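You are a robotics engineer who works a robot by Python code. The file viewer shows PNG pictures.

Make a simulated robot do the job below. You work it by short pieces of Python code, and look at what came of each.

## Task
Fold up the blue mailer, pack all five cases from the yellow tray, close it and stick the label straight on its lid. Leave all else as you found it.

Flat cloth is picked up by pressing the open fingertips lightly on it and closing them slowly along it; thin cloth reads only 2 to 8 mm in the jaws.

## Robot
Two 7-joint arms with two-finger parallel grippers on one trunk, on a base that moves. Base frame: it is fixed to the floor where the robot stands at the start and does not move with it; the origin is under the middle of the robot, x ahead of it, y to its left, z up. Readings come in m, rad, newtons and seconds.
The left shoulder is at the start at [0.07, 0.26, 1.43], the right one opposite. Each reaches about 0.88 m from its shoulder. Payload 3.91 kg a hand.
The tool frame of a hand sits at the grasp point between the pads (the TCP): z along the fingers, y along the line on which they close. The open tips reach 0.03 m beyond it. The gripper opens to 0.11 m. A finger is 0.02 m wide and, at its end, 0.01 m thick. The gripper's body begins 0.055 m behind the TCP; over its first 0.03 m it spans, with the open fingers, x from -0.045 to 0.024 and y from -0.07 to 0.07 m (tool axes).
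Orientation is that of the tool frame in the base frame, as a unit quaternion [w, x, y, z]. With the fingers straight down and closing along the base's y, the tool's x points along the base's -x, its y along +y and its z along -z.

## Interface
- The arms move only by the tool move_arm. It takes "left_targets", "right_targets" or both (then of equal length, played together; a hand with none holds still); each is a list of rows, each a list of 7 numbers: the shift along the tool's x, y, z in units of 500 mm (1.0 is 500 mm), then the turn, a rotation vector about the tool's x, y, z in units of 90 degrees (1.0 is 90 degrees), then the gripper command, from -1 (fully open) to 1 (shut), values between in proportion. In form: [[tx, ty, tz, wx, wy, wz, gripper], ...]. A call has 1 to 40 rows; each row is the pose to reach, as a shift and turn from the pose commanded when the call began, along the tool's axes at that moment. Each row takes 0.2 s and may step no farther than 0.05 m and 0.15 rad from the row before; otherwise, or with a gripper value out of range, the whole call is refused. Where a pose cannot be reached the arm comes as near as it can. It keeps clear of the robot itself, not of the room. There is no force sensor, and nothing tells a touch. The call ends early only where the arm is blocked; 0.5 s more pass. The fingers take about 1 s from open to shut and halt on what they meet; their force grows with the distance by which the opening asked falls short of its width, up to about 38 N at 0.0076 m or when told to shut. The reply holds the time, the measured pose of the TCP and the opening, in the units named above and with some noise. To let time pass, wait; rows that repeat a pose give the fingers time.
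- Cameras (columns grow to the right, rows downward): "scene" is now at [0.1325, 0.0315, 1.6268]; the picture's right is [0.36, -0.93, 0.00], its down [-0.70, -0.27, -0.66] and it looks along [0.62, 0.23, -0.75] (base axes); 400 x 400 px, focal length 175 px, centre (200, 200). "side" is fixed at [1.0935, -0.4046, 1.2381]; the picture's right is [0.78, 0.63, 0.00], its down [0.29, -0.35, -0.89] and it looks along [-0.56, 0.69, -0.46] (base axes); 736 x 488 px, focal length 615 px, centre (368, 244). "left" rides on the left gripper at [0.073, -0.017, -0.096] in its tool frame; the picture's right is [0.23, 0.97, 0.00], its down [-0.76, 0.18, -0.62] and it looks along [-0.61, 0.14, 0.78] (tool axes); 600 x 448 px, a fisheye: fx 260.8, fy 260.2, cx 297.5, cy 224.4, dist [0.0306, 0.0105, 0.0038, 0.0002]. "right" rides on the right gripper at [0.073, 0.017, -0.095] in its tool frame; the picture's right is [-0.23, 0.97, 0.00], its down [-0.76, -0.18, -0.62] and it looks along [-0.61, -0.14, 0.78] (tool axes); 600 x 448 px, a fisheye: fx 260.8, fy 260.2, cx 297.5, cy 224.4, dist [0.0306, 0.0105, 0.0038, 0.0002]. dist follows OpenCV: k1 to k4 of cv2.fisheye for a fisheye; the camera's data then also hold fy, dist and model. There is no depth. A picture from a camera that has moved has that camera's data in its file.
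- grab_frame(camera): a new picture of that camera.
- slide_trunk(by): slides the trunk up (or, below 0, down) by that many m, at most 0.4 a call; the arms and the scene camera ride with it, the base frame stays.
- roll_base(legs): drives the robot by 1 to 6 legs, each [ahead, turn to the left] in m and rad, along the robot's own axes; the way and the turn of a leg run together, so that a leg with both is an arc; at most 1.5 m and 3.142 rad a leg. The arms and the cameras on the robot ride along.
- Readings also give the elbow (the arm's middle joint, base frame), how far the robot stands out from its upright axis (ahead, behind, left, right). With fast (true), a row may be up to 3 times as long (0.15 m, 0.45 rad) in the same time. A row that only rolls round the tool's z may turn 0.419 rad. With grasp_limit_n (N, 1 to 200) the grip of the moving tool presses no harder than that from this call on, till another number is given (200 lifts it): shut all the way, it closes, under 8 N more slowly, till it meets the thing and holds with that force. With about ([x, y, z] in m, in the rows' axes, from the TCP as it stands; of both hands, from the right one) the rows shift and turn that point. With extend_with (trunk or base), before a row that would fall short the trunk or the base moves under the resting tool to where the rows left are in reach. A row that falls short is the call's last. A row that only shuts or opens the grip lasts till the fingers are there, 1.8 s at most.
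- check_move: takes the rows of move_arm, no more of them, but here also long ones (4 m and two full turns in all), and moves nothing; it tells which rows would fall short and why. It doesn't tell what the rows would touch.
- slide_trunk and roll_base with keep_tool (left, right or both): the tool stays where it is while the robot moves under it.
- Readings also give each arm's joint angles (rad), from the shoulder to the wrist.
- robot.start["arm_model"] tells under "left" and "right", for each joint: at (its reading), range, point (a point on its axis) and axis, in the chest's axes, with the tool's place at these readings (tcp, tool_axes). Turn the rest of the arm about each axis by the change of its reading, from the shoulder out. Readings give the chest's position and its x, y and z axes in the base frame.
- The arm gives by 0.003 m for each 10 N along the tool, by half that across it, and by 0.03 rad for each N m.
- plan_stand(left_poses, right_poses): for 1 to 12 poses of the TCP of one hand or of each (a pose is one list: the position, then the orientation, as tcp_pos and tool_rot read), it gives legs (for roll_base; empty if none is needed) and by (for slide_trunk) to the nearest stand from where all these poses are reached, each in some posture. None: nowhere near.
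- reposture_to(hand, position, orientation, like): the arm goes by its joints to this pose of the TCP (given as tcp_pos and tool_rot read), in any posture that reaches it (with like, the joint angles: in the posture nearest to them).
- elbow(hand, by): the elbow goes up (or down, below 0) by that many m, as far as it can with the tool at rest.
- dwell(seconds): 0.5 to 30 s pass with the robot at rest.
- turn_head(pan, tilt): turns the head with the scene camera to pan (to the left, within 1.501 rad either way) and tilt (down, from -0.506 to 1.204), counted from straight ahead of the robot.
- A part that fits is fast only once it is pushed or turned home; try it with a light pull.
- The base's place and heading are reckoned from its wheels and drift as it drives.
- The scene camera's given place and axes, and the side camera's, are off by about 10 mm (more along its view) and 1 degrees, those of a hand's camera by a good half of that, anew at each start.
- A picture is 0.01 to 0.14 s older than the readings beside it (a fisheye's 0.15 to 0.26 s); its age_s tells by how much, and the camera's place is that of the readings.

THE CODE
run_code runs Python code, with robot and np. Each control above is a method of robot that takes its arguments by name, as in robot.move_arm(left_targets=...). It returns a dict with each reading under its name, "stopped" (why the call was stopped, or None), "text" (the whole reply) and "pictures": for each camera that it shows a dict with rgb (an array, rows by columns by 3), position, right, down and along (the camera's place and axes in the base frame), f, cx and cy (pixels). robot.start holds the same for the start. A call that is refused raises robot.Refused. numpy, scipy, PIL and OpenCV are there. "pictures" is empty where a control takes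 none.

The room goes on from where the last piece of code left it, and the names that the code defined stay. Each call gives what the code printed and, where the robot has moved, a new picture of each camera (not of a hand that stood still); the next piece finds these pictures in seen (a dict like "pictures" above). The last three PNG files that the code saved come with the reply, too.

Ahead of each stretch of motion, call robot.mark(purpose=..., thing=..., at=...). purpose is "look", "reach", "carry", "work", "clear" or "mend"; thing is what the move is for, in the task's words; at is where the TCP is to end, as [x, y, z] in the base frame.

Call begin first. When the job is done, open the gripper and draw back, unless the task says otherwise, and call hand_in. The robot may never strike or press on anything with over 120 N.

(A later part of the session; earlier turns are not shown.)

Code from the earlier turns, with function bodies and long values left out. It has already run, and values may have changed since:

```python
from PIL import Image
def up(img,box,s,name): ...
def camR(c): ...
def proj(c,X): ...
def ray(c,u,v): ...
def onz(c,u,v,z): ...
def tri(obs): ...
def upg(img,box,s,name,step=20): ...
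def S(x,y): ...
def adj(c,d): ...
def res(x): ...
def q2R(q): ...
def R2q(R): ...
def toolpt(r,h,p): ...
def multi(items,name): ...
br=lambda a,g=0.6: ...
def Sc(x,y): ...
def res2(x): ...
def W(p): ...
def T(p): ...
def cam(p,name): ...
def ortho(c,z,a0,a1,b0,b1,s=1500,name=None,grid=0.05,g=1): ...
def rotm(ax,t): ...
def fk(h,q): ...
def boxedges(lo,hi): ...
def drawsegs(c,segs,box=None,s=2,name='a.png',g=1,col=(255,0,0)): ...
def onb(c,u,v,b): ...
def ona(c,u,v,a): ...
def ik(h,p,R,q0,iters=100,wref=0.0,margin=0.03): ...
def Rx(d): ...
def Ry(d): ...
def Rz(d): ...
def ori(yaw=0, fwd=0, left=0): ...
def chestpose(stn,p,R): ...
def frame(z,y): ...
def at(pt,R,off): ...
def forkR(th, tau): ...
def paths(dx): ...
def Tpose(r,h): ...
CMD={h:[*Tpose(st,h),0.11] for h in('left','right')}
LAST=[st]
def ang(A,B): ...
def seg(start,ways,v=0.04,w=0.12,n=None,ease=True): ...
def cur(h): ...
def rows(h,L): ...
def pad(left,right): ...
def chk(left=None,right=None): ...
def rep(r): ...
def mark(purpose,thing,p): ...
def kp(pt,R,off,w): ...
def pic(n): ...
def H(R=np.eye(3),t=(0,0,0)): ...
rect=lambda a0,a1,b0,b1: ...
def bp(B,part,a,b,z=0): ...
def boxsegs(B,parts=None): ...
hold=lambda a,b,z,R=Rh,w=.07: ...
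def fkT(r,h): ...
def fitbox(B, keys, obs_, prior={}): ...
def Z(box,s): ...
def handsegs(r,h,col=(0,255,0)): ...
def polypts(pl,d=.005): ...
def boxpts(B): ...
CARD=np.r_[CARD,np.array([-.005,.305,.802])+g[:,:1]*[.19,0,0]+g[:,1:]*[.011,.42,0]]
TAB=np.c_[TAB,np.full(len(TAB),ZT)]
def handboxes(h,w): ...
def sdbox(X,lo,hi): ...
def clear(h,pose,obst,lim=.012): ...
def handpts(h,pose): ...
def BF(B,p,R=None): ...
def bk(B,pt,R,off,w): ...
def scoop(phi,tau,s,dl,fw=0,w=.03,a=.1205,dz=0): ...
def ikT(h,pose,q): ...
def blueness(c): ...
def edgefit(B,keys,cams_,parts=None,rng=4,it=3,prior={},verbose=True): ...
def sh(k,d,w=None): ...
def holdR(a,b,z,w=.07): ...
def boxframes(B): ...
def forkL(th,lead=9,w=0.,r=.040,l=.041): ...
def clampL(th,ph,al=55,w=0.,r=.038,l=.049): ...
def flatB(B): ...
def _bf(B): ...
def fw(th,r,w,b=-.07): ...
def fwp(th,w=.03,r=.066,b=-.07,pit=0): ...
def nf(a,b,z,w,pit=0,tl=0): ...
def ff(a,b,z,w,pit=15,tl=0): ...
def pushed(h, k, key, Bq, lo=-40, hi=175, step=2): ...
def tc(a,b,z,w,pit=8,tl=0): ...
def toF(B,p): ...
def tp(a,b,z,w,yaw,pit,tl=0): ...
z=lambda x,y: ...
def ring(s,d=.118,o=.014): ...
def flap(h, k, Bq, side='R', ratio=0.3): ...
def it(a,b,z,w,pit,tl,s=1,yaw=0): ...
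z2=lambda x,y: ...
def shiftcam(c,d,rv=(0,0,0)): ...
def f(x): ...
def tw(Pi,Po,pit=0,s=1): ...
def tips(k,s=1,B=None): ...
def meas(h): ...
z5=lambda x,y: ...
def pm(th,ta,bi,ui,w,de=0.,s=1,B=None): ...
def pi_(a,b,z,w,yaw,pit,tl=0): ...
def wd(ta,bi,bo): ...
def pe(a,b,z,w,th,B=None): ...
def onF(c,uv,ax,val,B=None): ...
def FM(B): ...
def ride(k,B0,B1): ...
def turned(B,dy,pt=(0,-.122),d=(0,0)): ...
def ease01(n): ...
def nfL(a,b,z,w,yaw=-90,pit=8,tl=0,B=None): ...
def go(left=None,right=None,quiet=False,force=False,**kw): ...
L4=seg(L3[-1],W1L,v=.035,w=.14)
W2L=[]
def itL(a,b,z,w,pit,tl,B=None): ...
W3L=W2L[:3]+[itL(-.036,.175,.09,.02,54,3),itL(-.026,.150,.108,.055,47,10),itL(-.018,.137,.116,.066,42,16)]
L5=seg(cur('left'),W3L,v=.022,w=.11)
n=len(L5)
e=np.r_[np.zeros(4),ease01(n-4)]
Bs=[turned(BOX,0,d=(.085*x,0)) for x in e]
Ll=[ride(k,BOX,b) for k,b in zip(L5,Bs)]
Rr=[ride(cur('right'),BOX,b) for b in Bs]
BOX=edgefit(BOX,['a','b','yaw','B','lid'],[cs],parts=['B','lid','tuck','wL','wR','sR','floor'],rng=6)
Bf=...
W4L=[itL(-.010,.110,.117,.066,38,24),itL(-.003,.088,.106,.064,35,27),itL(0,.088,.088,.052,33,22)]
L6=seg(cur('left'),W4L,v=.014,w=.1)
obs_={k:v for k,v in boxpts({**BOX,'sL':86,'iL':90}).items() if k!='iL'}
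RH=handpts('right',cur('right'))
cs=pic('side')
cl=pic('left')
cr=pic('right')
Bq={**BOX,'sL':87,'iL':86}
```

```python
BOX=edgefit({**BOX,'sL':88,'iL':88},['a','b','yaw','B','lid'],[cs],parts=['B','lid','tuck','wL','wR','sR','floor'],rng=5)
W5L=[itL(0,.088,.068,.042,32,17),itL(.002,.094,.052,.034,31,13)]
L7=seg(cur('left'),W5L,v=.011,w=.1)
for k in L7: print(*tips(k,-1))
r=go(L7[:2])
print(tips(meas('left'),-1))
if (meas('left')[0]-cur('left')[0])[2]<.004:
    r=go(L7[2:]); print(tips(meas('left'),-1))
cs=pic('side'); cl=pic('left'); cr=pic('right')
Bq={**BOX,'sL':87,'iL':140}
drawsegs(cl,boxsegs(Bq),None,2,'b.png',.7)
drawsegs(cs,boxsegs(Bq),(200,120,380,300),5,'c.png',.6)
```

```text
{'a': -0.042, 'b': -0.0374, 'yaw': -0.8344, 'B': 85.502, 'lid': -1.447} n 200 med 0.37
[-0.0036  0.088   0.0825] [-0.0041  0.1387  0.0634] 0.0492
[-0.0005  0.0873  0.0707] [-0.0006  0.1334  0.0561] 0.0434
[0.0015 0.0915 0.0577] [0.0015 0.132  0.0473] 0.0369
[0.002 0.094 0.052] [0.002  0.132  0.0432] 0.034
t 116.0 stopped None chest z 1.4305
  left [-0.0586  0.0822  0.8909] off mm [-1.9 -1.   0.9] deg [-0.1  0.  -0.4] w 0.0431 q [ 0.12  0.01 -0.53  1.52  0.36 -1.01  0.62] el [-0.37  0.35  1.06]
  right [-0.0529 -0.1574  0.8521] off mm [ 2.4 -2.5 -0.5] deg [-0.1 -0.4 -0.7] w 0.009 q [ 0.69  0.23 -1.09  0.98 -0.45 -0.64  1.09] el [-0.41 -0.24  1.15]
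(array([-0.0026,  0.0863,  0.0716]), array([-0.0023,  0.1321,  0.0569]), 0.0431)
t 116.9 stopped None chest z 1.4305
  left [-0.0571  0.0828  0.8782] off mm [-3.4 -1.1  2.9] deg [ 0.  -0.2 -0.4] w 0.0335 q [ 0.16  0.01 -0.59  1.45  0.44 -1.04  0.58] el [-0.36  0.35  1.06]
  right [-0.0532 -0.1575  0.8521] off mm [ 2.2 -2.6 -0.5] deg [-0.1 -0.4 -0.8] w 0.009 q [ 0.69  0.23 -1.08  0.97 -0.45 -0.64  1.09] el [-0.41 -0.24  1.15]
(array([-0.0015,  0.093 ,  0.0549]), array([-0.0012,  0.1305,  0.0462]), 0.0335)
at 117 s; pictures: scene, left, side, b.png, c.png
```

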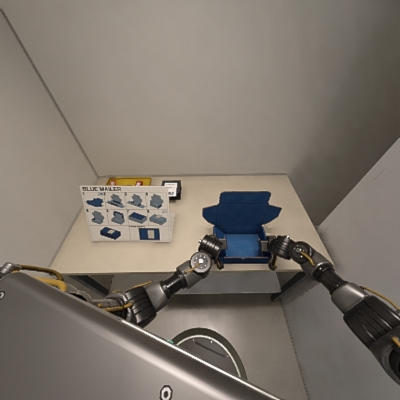

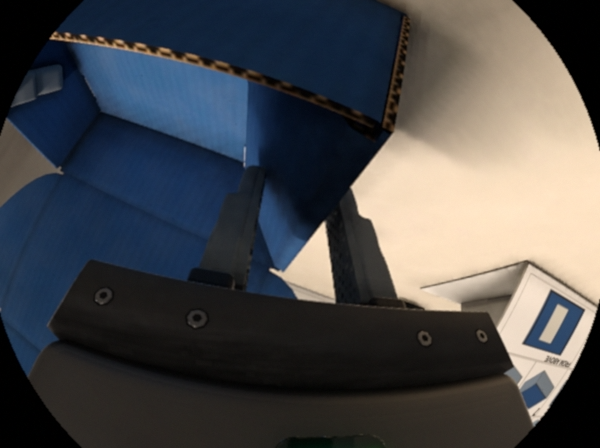

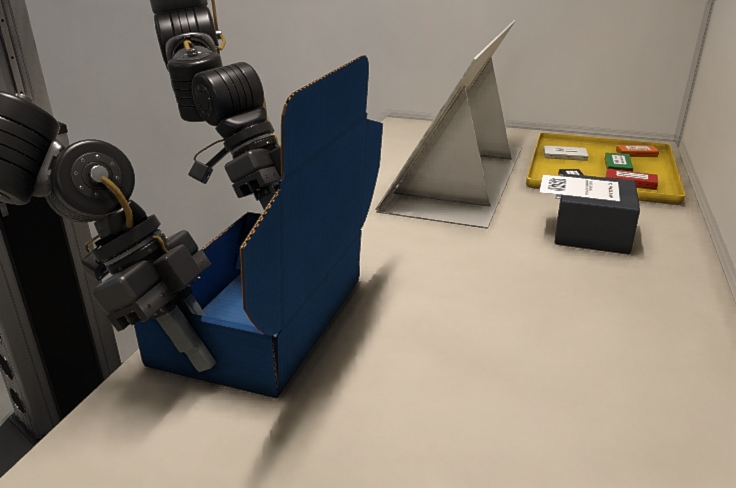

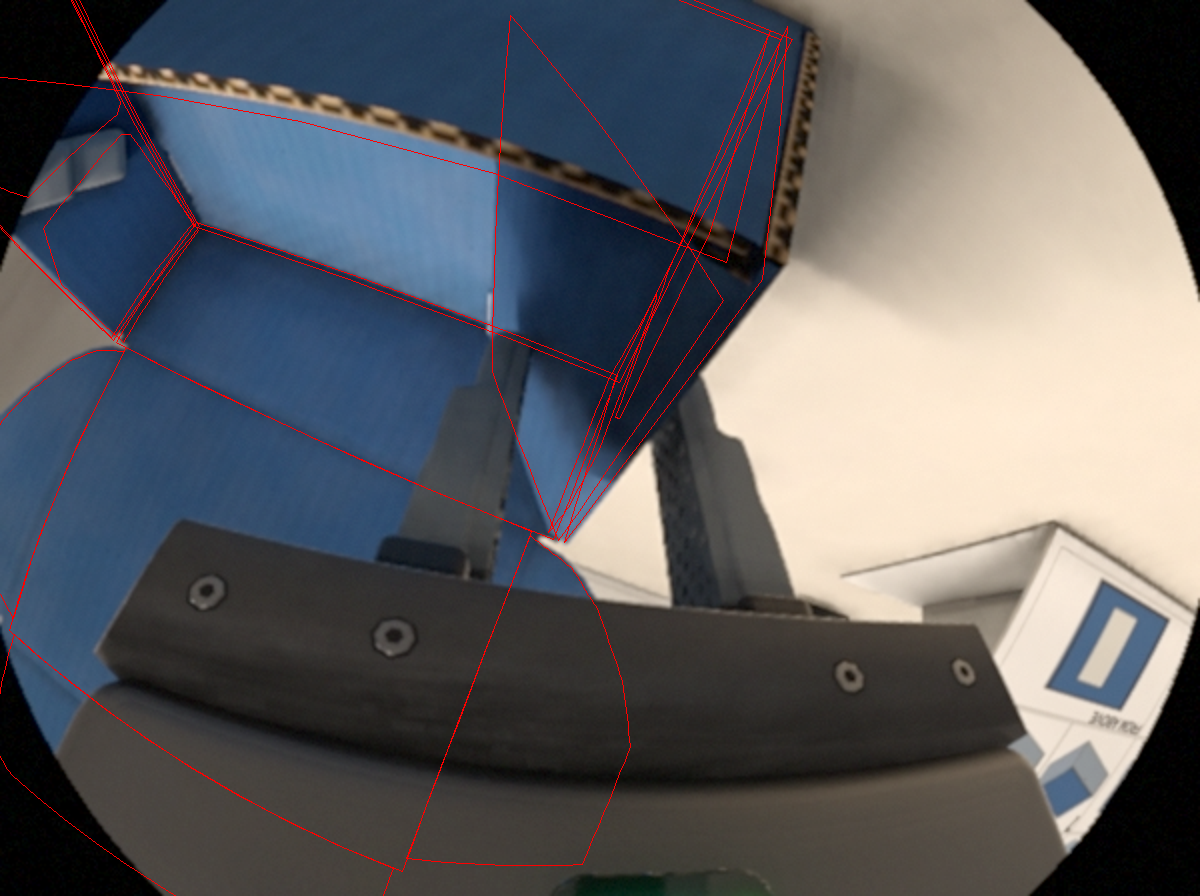

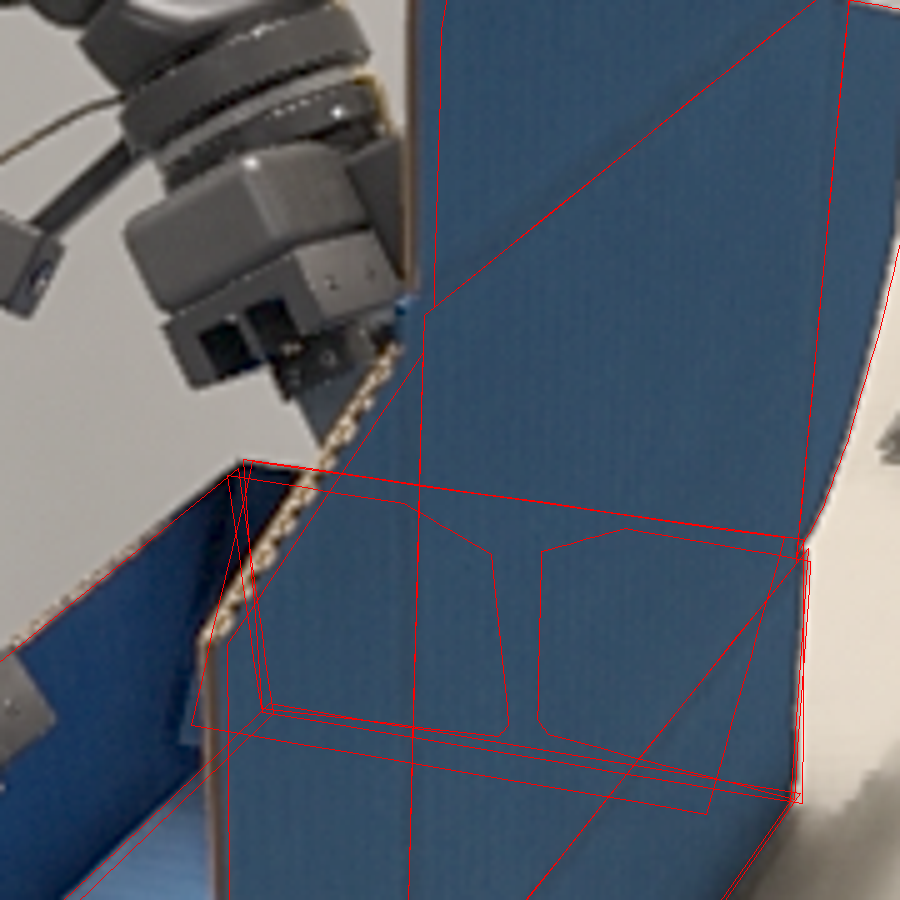

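```python
BOX.update(a=-.0435,b=-.0365,yaw=-.4,B=87,lid=-.5)
bL=.1228
W6L=[itL(.004,.103,.038,.022,30,7),pe(-.050,bL,.087,.0125,29)]
L8=seg(cur('left'),W6L,v=.009,w=.1)
L8+=[pe(-.050,bL,.081,.010,29),pe(-.050,bL,.075,.008,29),pe(-.050,bL,.070,.003,29),pe(-.050,bL,.066,.003,29),pe(-.050,bL,.063,.003,29),pe(-.050,bL,.063,.003,29)]
for k in L8: print(*tips(k,-1))
mark('work','blue mailer: press the left wall down until the tabs click',L8[-1][0])
r=go(L8,grasp_limit_n=200)
k=meas('left');print(toF(BOX,k[0]+k[1]@[.021,0,-.055]),tips(k,-1))
cs=pic('side'); cl=pic('left'); cr=pic('right')
upg(br(cl['rgb'],.45),(230,130,430,290),6,'b.png',20)
upg(br(cr['rgb'],.45),(460,100,600,260),6,'a.png',20)
```

```text
[0.0041 0.0977 0.0457] [0.0042 0.1305 0.0397] 0.0283
[0.0042 0.1048 0.035 ] [0.0042 0.1296 0.0326] 0.0199
[0.0075 0.1099 0.0262] [0.0075 0.1291 0.0257] 0.0141
[0.0096 0.1116 0.0228] [0.0096 0.1291 0.0228] 0.0125
[0.0096 0.1128 0.0168] [0.0096 0.1278 0.0168] 0.01
[0.0096 0.1138 0.0108] [0.0096 0.1268 0.0108] 0.008
[0.0096 0.1163 0.0058] [0.0096 0.1243 0.0058] 0.003
[0.0096 0.1163 0.0018] [0.0096 0.1243 0.0018] 0.003
[ 0.0096  0.1163 -0.0012] [ 0.0096  0.1243 -0.0012] 0.003
[ 0.0096  0.1163 -0.0012] [ 0.0096  0.1243 -0.0012] 0.003
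t 118.5 stopped stopped in row 7 (left hand): the arm was blocked; the commanded pose is now the measured one chest z 1.429
  left [-0.05    0.0815  0.8712] off mm [-2.4 -4.9 42.9] deg [-2.4 -0.8 -0.3] w 0.019 q [ 0.3   0.01 -0.8   1.3   0.66 -1.17  0.51] el [-0.32  0.33  1.07]
  right [-0.0519 -0.1601  0.8518] off mm [ 3.4 -5.2 -0.8] deg [-0.5 -0.3 -1.4] w 0.009 q [ 0.69  0.23 -1.08  0.97 -0.44 -0.65  1.09] el [-0.41 -0.24  1.15]
t: 118.5
left_tcp_pos: [0.5403, 0.1098, 0.8712]
left_tool_rot: [0.257, -0.176, 0.95, 0.026]
left_gripper_width: 0.019
left_joint angles: [0.295, 0.012, -0.796, 1.304, 0.665, -1.173, 0.511]
left_elbow: [0.2023, 0.2421, 1.0745]
right_tcp_pos: [0.6256, -0.1162, 0.8518]
right_tool_rot: [0.258, -0.171, 0.95, 0.042]
right_gripper_width: 0.009
right_joint angles: [0.693, 0.227, -1.082, 0.972, -0.443, -0.651, 1.094]
right_elbow: [0.3208, -0.3204, 1.1528]
left joints allow a turn about the tool's z of: [6.283, -0.524]
trunk travel left (down, up): [-0.941, -0.001]
robot x, y, heading: [-0.001, -0.0002, -0.003]
stands out: [0.652, 0.284, 0.331, 0.402]
chest position: [0.0001, -0.0003, 1.429]
chest axes: [[1.0, -0.0003, 0.0004], [0.0003, 1.0, -0.0002], [-0.0004, 0.0002, 1.0]]
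head pan, tilt: [0.365, 0.852]
stopped in row 7 (left hand): the arm was blocked; the commanded pose is now the measured one
Traceback (most recent call last):
  File "code95", line 9, in <module>
    r=go(L8,grasp_limit_n=200)
  File "code86", line 16, in go
    if r['stopped'] or short: print(r['text']); raise RuntimeError('stopped or short')
                                                ^^^^^^^^^^^^^^^^^^^^^^^^^^^^^^^^^^^^^^
RuntimeError: stopped or short
at 118 s; pictures: scene, left, side
```

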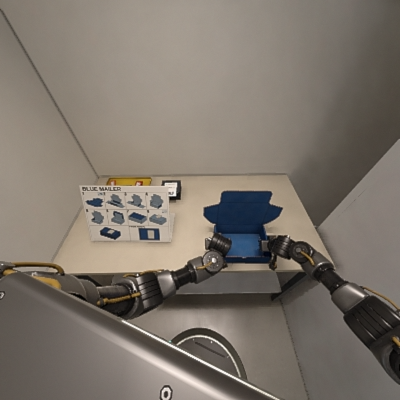

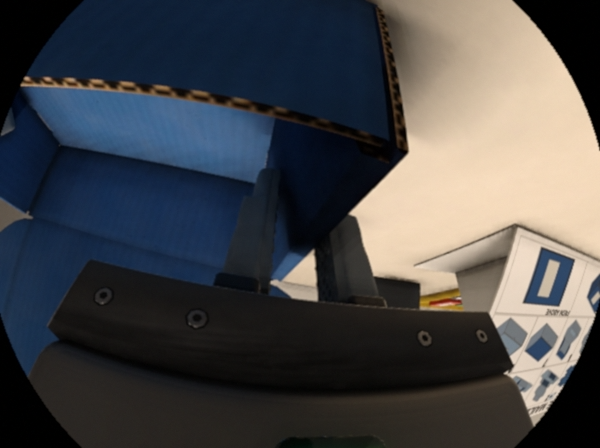

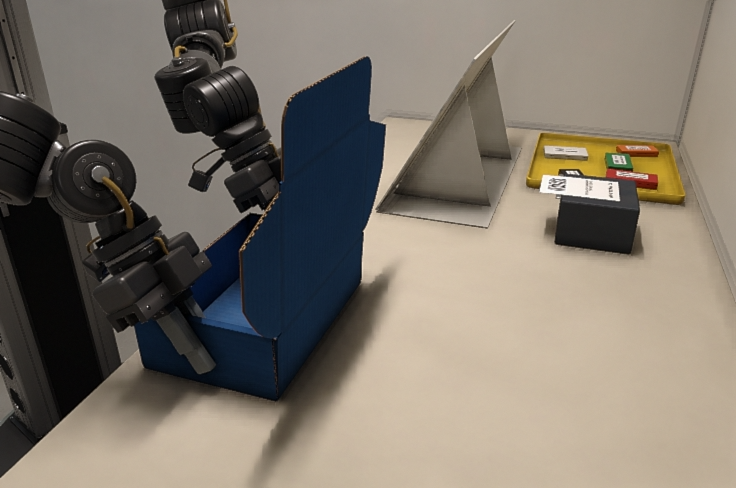

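```python
r=LAST[0]
m=meas('left');CMD['left']=[m[0],m[1],.003]
print(tips(m,-1), tips(meas('right')))
cs=pic('side'); cl=pic('left'); cr=pic('right')
BOX=edgefit({**BOX,'sL':88,'iL':150},['a','b','yaw','B','lid'],[cs],parts=['B','lid','tuck','wL','wR','sR','floor'],rng=5)
upg(br(cl['rgb'],.42),(230,90,430,290),5,'b.png',20)
drawsegs(cr,boxsegs(BOX),(440,100,600,280),5,'a.png',.45)
upg(br(cs['rgb'],.5),(190,190,290,320),8,'c.png',20)
```

```text
(array([0.0075, 0.1023, 0.0426]), array([0.0076, 0.1263, 0.0416]), 0.019) (array([ 0.0077, -0.1145,  0.0226]), array([ 0.0075, -0.1285,  0.0227]), 0.009)
{'a': -0.0402, 'b': -0.0404, 'yaw': -1.2494, 'B': 86.1756, 'lid': -0.9391} n 204 med 0.35
at 118 s; pictures: b.png, a.png, c.png
```

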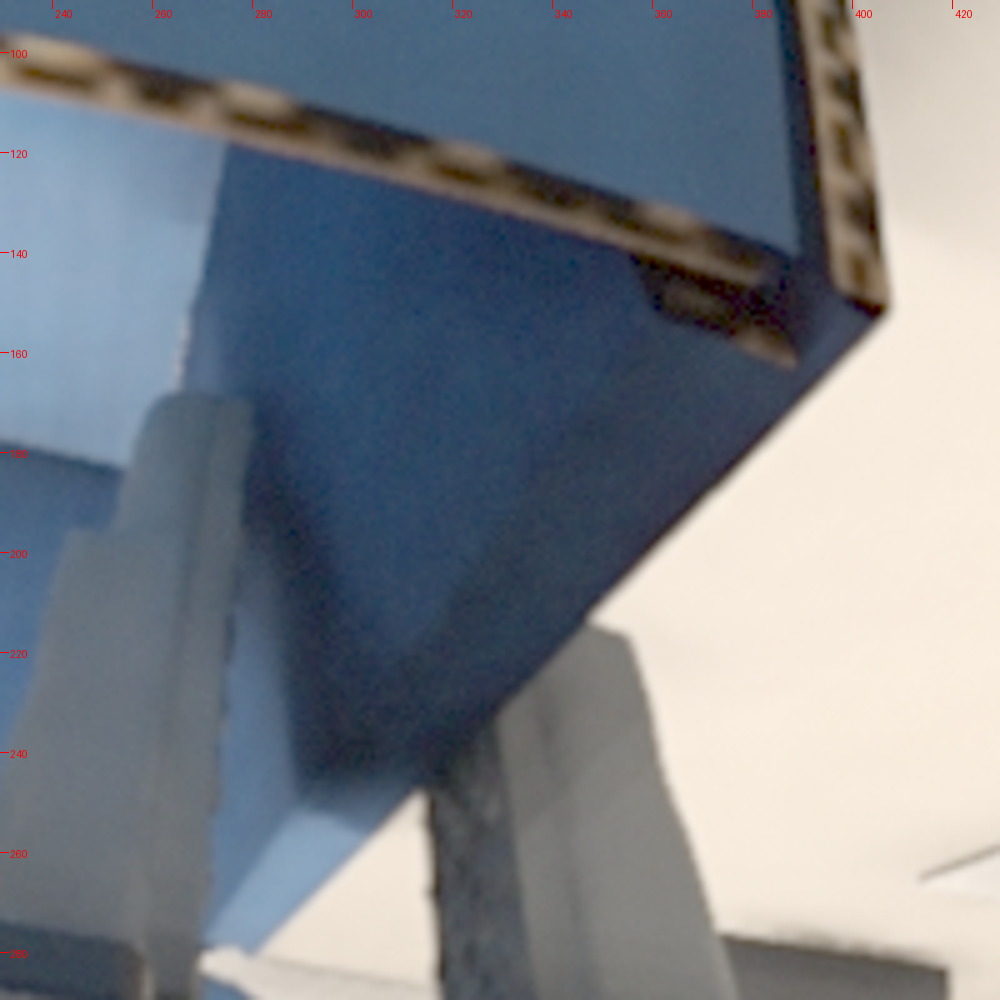

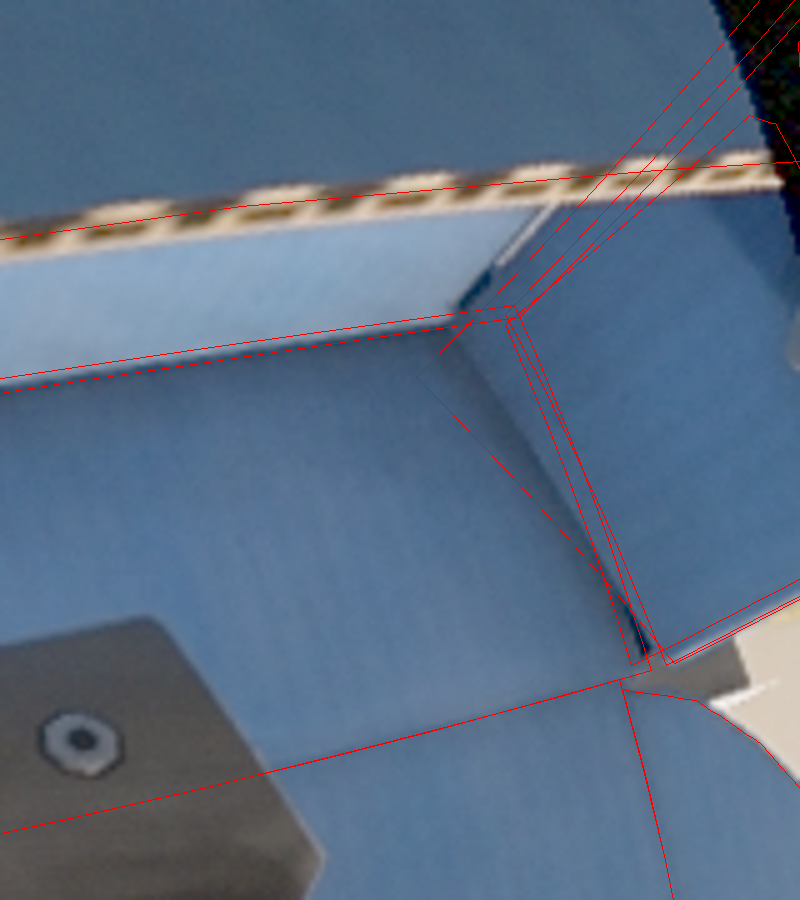

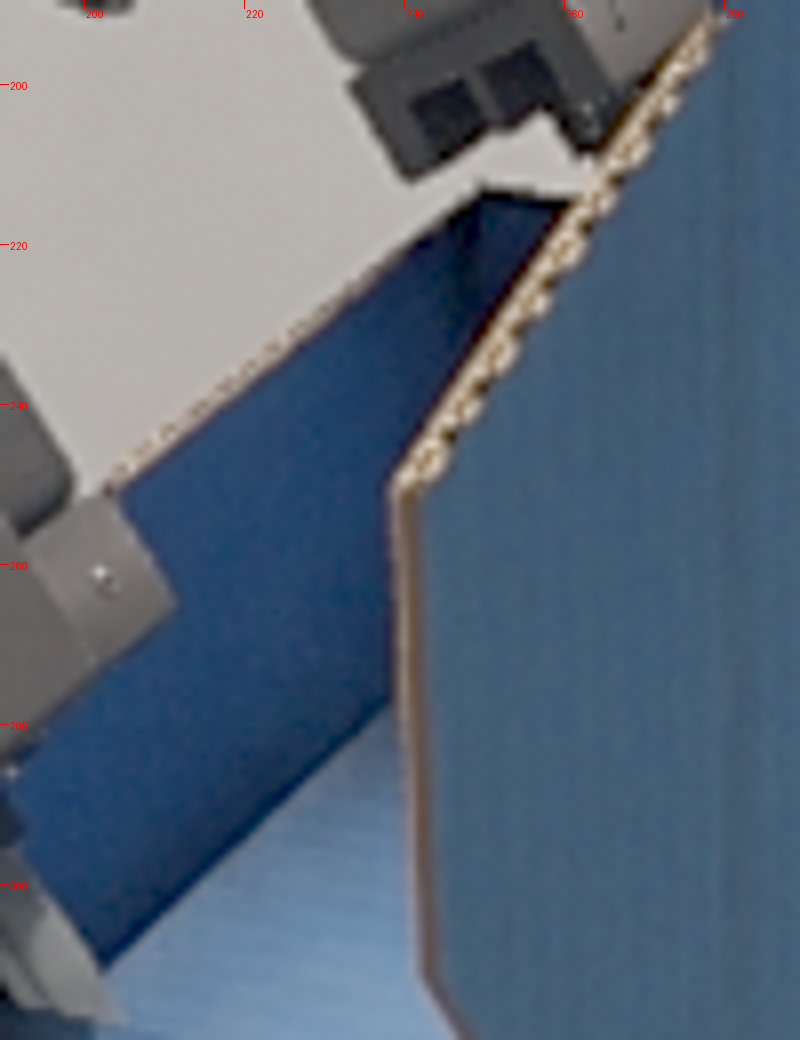

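```python
m=cur('left');Rl=FM(BOX)[:3,:3]@ori(0,29,0)
def rel(db,dz,w): return (m[0]+np.array([0,db,dz]),Rl,w)
L9=[rel(-.002,.001,.027),rel(-.003,.002,.027),rel(-.002,.003,.017),rel(.001,.006,.009),rel(.004,.009,.005),rel(.0045,.012,.005),rel(.0045,.013,.005)]
mark('mend','blue mailer: free the left tabs and close the wall',L9[-1][0])
r=go(L9)
k=meas('left');print(tips(k,-1))
cs=pic('side'); cl=pic('left'); cr=pic('right')
upg(br(cl['rgb'],.42),(230,50,430,290),4,'b.png',20)
drawsegs(cr,boxsegs({**BOX,'sL':90,'iL':180}),(440,100,600,280),5,'a.png',.45)
```

```text
t 120.3 stopped None chest z 1.4298
  left [-0.0498  0.0854  0.8816] off mm [ 0.2 -0.6 -2.6] deg [0.5 0.5 0.1] w 0.0136 q [ 0.33  0.03 -0.84  1.32  0.72 -1.26  0.48] el [-0.31  0.33  1.08]
  right [-0.0514 -0.1574  0.8524] off mm [ 3.9 -2.5 -0.2] deg [ 0.9 -0.3 -1.2] w 0.009 q [ 0.69  0.23 -1.07  0.96 -0.46 -0.63  1.1 ] el [-0.41 -0.24  1.15]
(array([0.002 , 0.1139, 0.0519]), array([0.002 , 0.1325, 0.0521]), 0.0136)
at 120 s; pictures: scene, left, side, b.png, a.png
```

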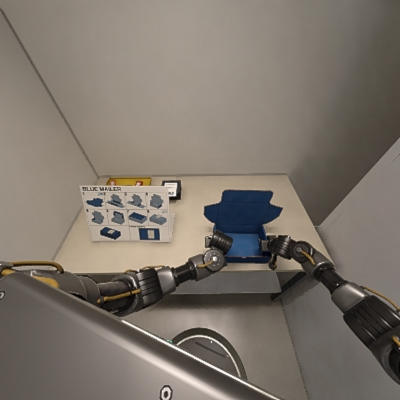

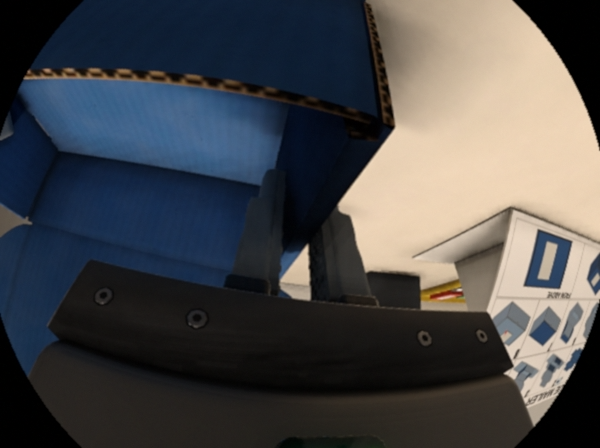

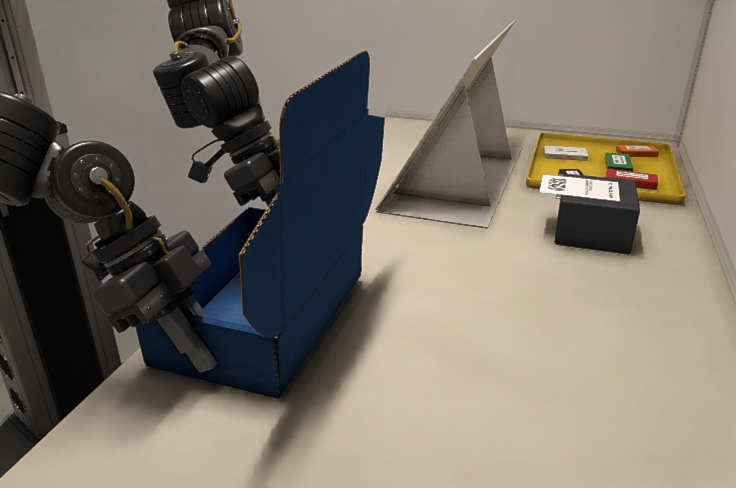

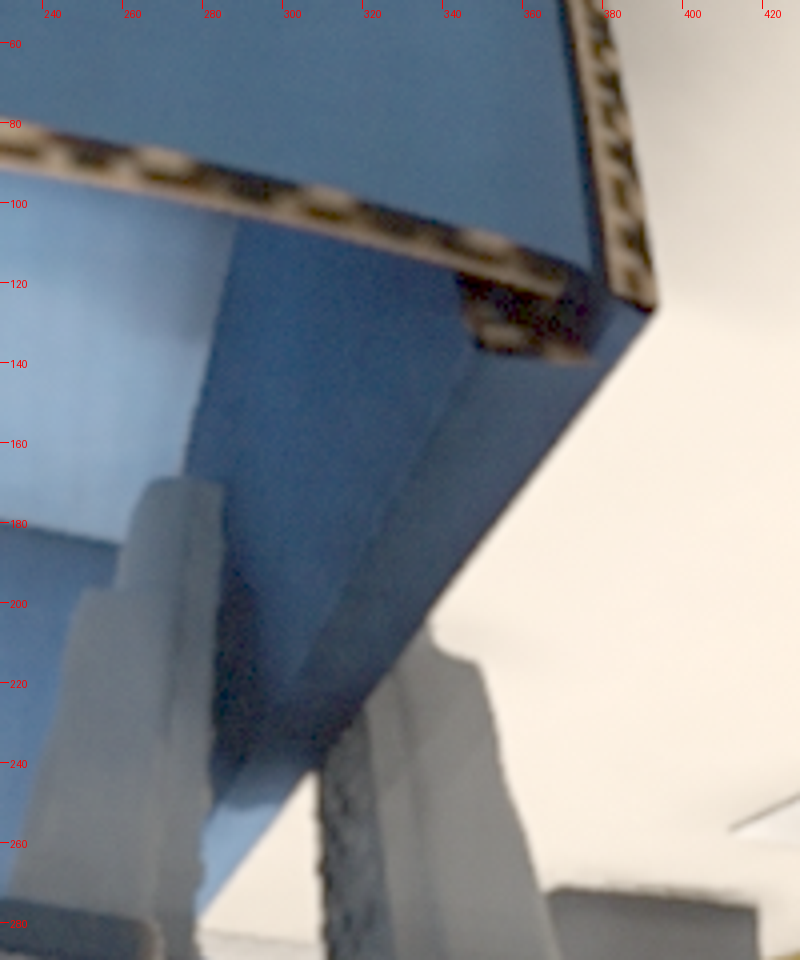

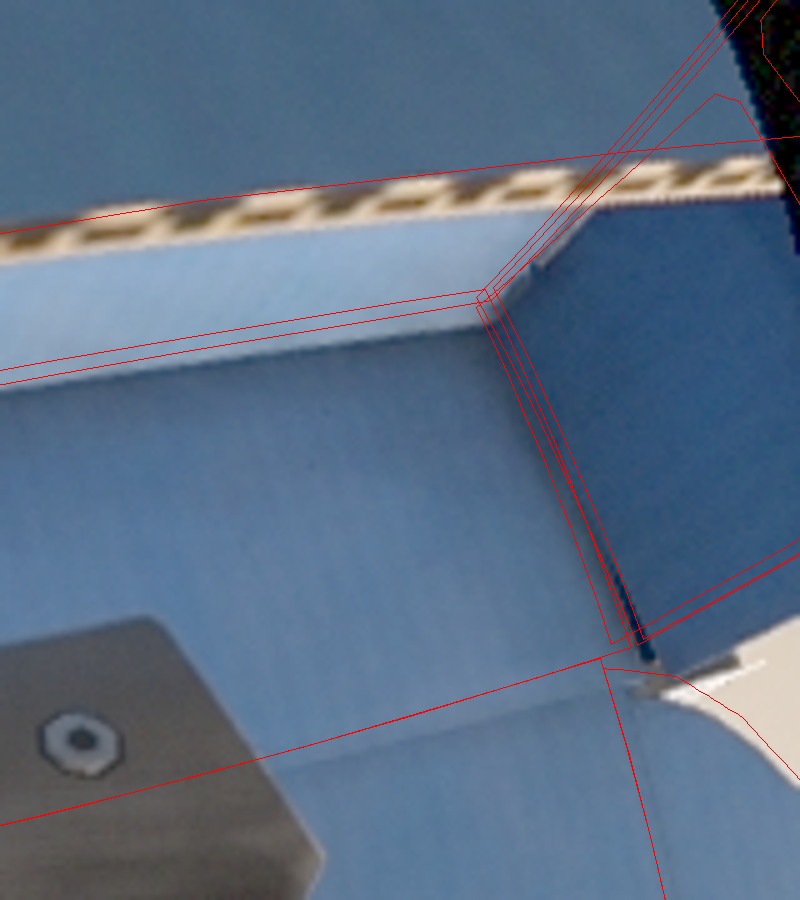

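```python
def peT(a,b,z,w,th,yaw=-1.2): return kp([a,b,z],Rz(yaw)@ori(0,th),[.021,0,-.055],w)
m=meas('left');pa=(m[0]+m[1]@[.021,0,-.055]);print(pa)
a0=pa[0]+.006
k1=peT(pa[0],.0825,pa[2]-.001,.024,29);k2=peT(a0,.0815,.8032+.087,.024,24)
L10=[k1,k1]+seg(k1,[k2],n=4)
mark('work','blue mailer: press the left inner wall home',k2[0])
r=go(L10)
k=meas('left');print(tips(k,-1))
if abs((k[0]-k2[0])[2])<.004:
    L11=[peT(a0,.0825,.8032+.087,.012,24),peT(a0,.0855,.8032+.0875,.003,24),peT(a0,.0875,.8032+.088,.003,24),peT(a0,.0875,.8032+.088,.003,24)]
    r=go(L11);k=meas('left');print(tips(k,-1))
cs=pic('side'); cl=pic('left'); cr=pic('right')
upg(br(cl['rgb'],.42),(230,50,430,290),4,'b.png',20)
drawsegs(cr,boxsegs({**BOX,'sL':90,'iL':180}),(440,100,600,280),5,'a.png',.45)
```

```text
[-0.0945  0.0859  0.9199]
t 121.9 stopped None chest z 1.4307
  left [-0.0493  0.0786  0.8455] off mm [-2.3 -2.  -3. ] deg [0.6 0.1 0.1] w 0.0243 q [ 0.32 -0.05 -0.68  1.17  0.56 -1.18  0.49] el [-0.32  0.3   1.08]
  right [-0.0517 -0.1573  0.8524] off mm [ 3.6 -2.4 -0.2] deg [-0.4 -0.2 -1.2] w 0.0089 q [ 0.69  0.22 -1.08  0.96 -0.45 -0.64  1.09] el [-0.41 -0.24  1.15]
(array([0.0005, 0.1019, 0.0147]), array([0.0005, 0.1312, 0.015 ]), 0.0243)
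t 123.0 stopped None chest z 1.4303
  left [-0.0484  0.0862  0.8474] off mm [-1.4 -0.4 -2.1] deg [0.4 0.3 0.3] w 0.009 q [ 0.3  -0.04 -0.68  1.2   0.56 -1.19  0.48] el [-0.32  0.31  1.08]
  right [-0.0526 -0.1581  0.8522] off mm [ 2.7 -3.2 -0.4] deg [-0.3 -0.2 -1.2] w 0.009 q [ 0.69  0.22 -1.08  0.97 -0.45 -0.65  1.09] el [-0.41 -0.24  1.15]
(array([0.0012, 0.1171, 0.0167]), array([0.0011, 0.1311, 0.0168]), 0.009)
at 123 s; pictures: scene, left, side, b.png, a.png
```

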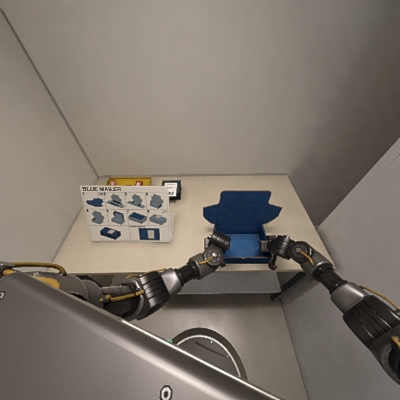

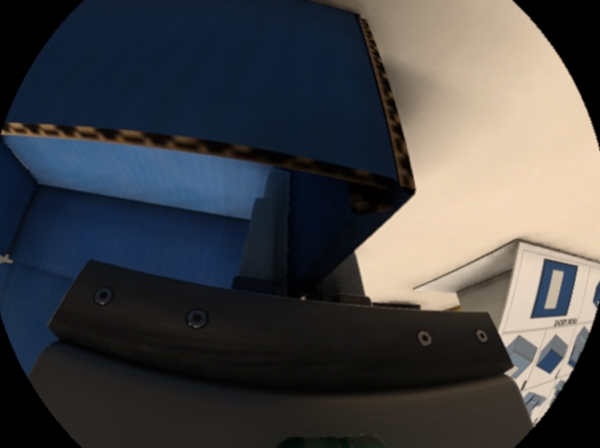

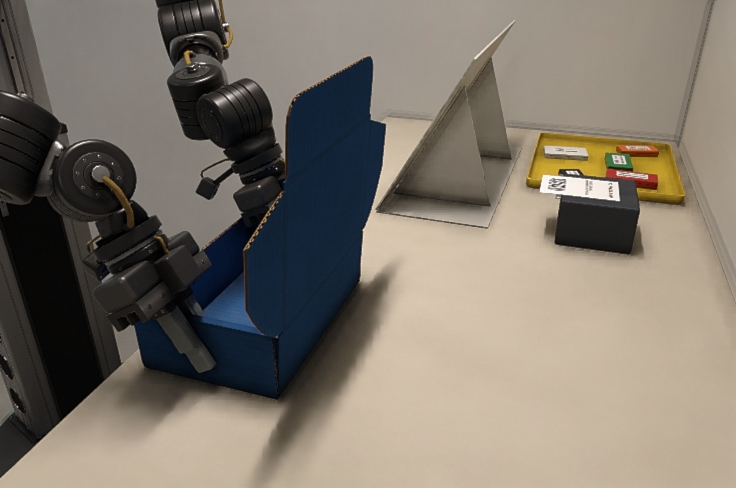

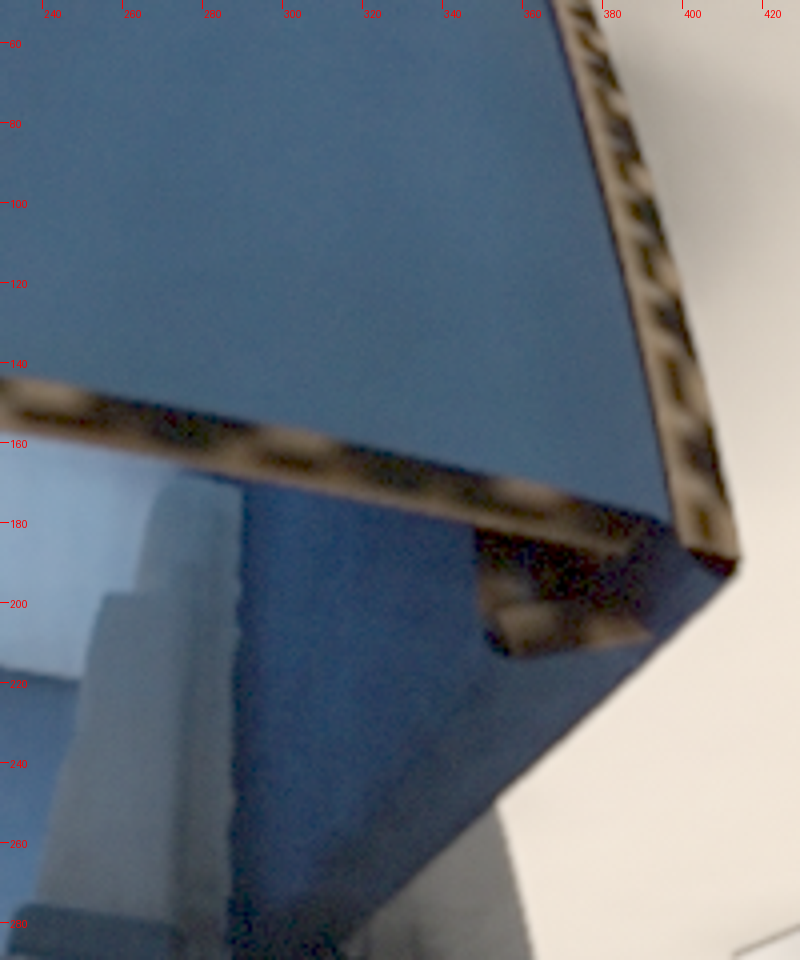

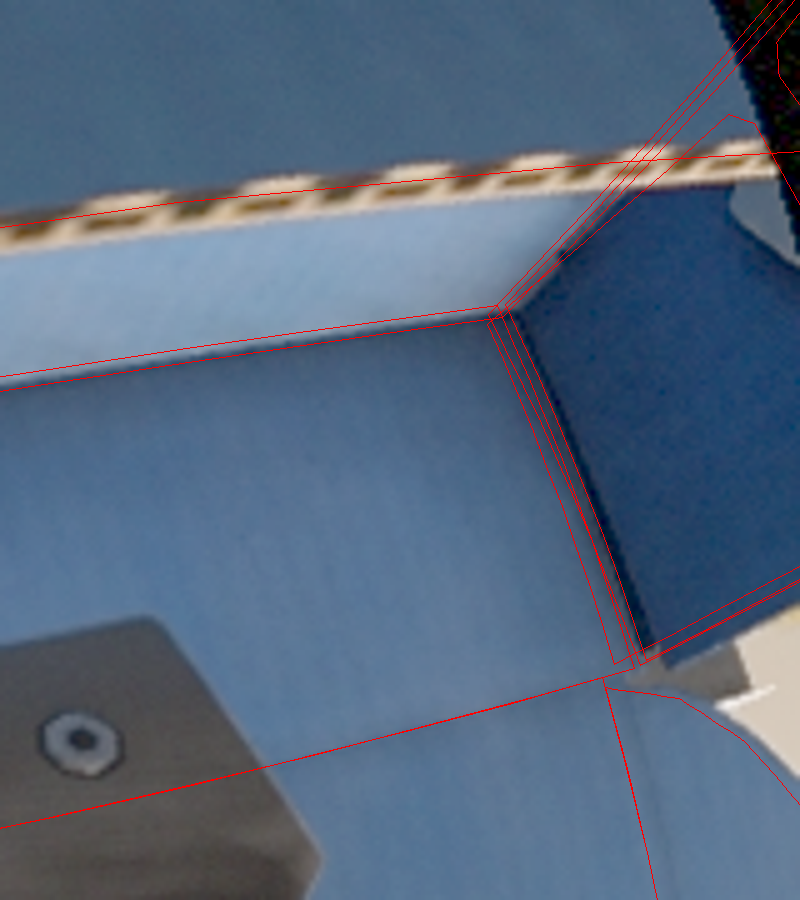

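```python
L12=[peT(a0,.087,.8032+z_,w_,24) for z_,w_ in((.085,.0075),(.080,.0075),(.075,.0075),(.070,.004),(.066,.004),(.066,.004),(.066,.004))]
mark('work','blue mailer: press the left wall down until the tabs click',L12[-1][0])
r=go(L12);k=meas('left');print(tips(k,-1),toF(BOX,k[0]+k[1]@[.021,0,-.055]))
cl0=cl;cs=pic('side'); cl=pic('left'); cr=pic('right')
im=np.hstack([br(c['rgb'],.4)[150:290,310:450] for c in(cl0,cl)]);Image.fromarray(im).resize((1400,700),Image.BICUBIC).save('b.png')
upg(br(cr['rgb'],.45),(500,110,600,200),9,'a.png')
```

```text
t 124.5 stopped None chest z 1.4305
  left [-0.05    0.0857  0.8392] off mm [-3.  -0.4 11.7] deg [0.5 0.3 0.1] w 0.0095 q [ 0.31 -0.06 -0.65  1.14  0.53 -1.16  0.49] el [-0.32  0.3   1.08]
  right [-0.0551 -0.1602  0.8513] off mm [ 0.3 -5.3 -1.3] deg [-0.4 -0.1 -1.4] w 0.0089 q [ 0.7   0.22 -1.08  0.95 -0.45 -0.64  1.09] el [-0.41 -0.24  1.15]
(array([-0.0004,  0.1164,  0.0084]), array([-0.0005,  0.1309,  0.0086]), 0.0095) [-0.0538  0.1254  0.078 ]
at 125 s; pictures: scene, left, side, b.png, a.png
```

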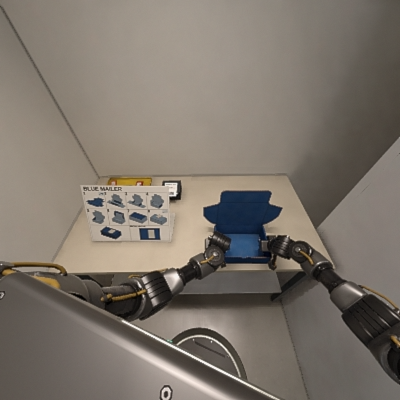

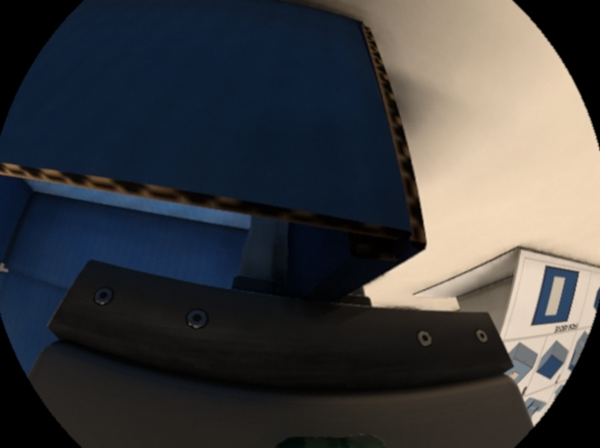

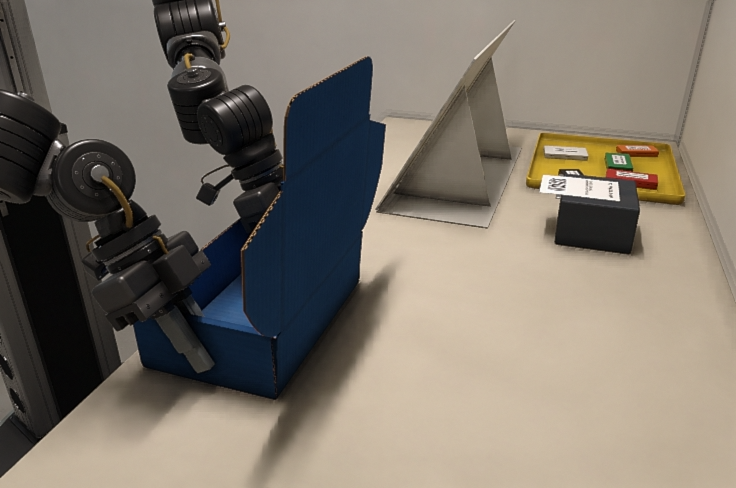

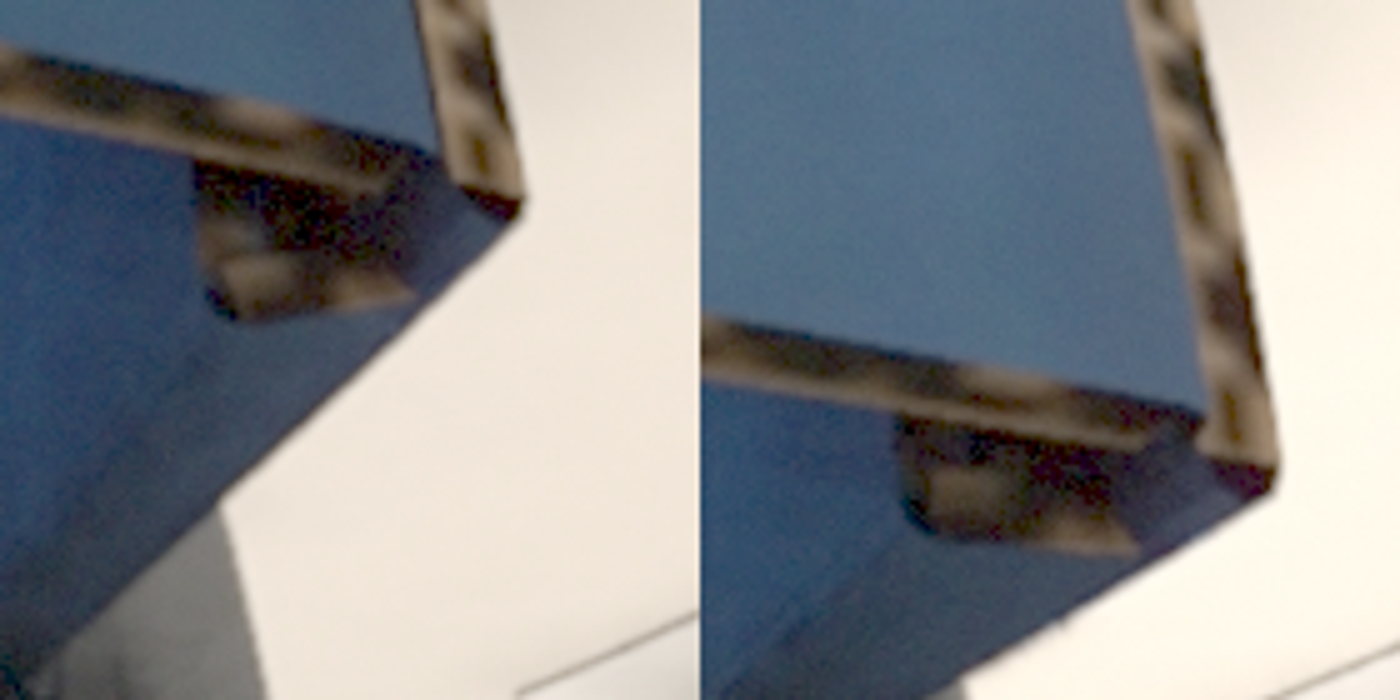

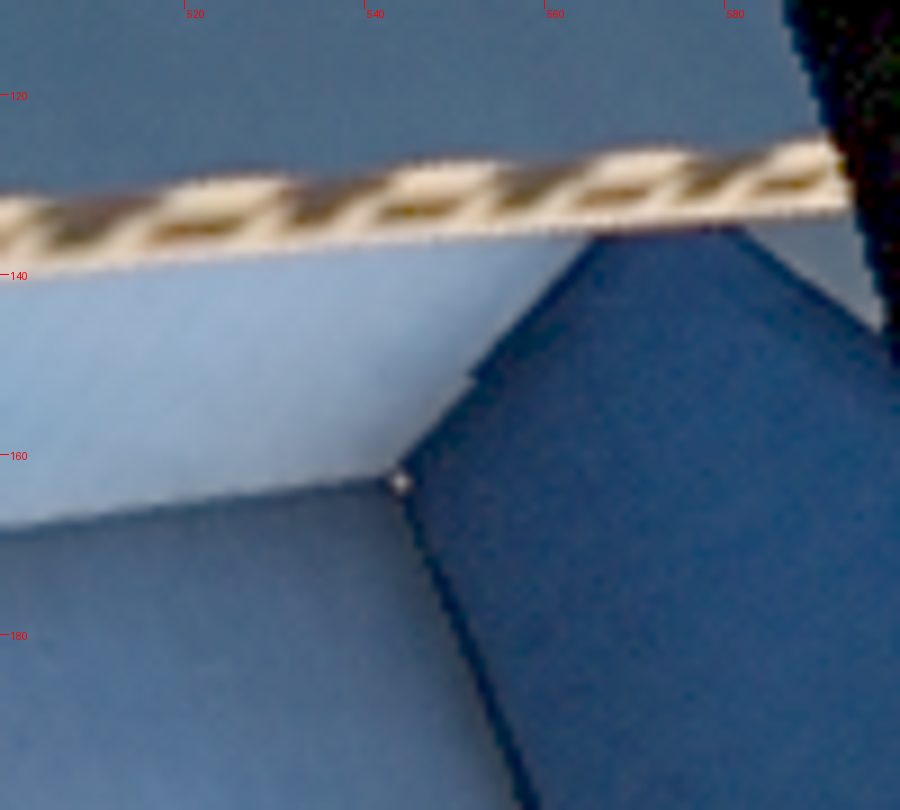

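```python
k0=cur('left');k1=(k0[0],k0[1],.019)
L13=[k1,k1,k1]+seg(k1,[sh(k1,[0,0,.03],.021)],n=3,ease=False)
r=go(L13);k=meas('left');print(tips(k,-1),toF(BOX,k[0]+k[1]@[.021,0,-.055]))
cs=pic('side'); cl=pic('left'); cr=pic('right')
upg(br(cl['rgb'],.42),(230,100,430,290),5,'b.png',20)
upg(br(cr['rgb'],.45),(500,110,600,200),9,'a.png')
upg(br(cs['rgb'],.8),(520,120,700,215),7,'c.png',10)
```

```text
t 126.5 stopped None chest z 1.4313
  left [-0.0493  0.0858  0.8546] off mm [-2.3 -0.3 -2.9] deg [ 0.9  0.3 -0.2] w 0.0233 q [ 0.31 -0.03 -0.7   1.22  0.58 -1.23  0.47] el [-0.32  0.31  1.08]
  right [-0.0529 -0.158   0.8511] off mm [ 2.4 -3.1 -1.5] deg [-0.3 -0.2 -1.1] w 0.0089 q [ 0.69  0.22 -1.08  0.97 -0.45 -0.65  1.09] el [-0.41 -0.24  1.15]
(array([0.0002, 0.1097, 0.0237]), array([0.0003, 0.138 , 0.0241]), 0.0233) [-0.0532  0.1254  0.0933]
at 126 s; pictures: scene, left, side, b.png, a.png, c.png
```

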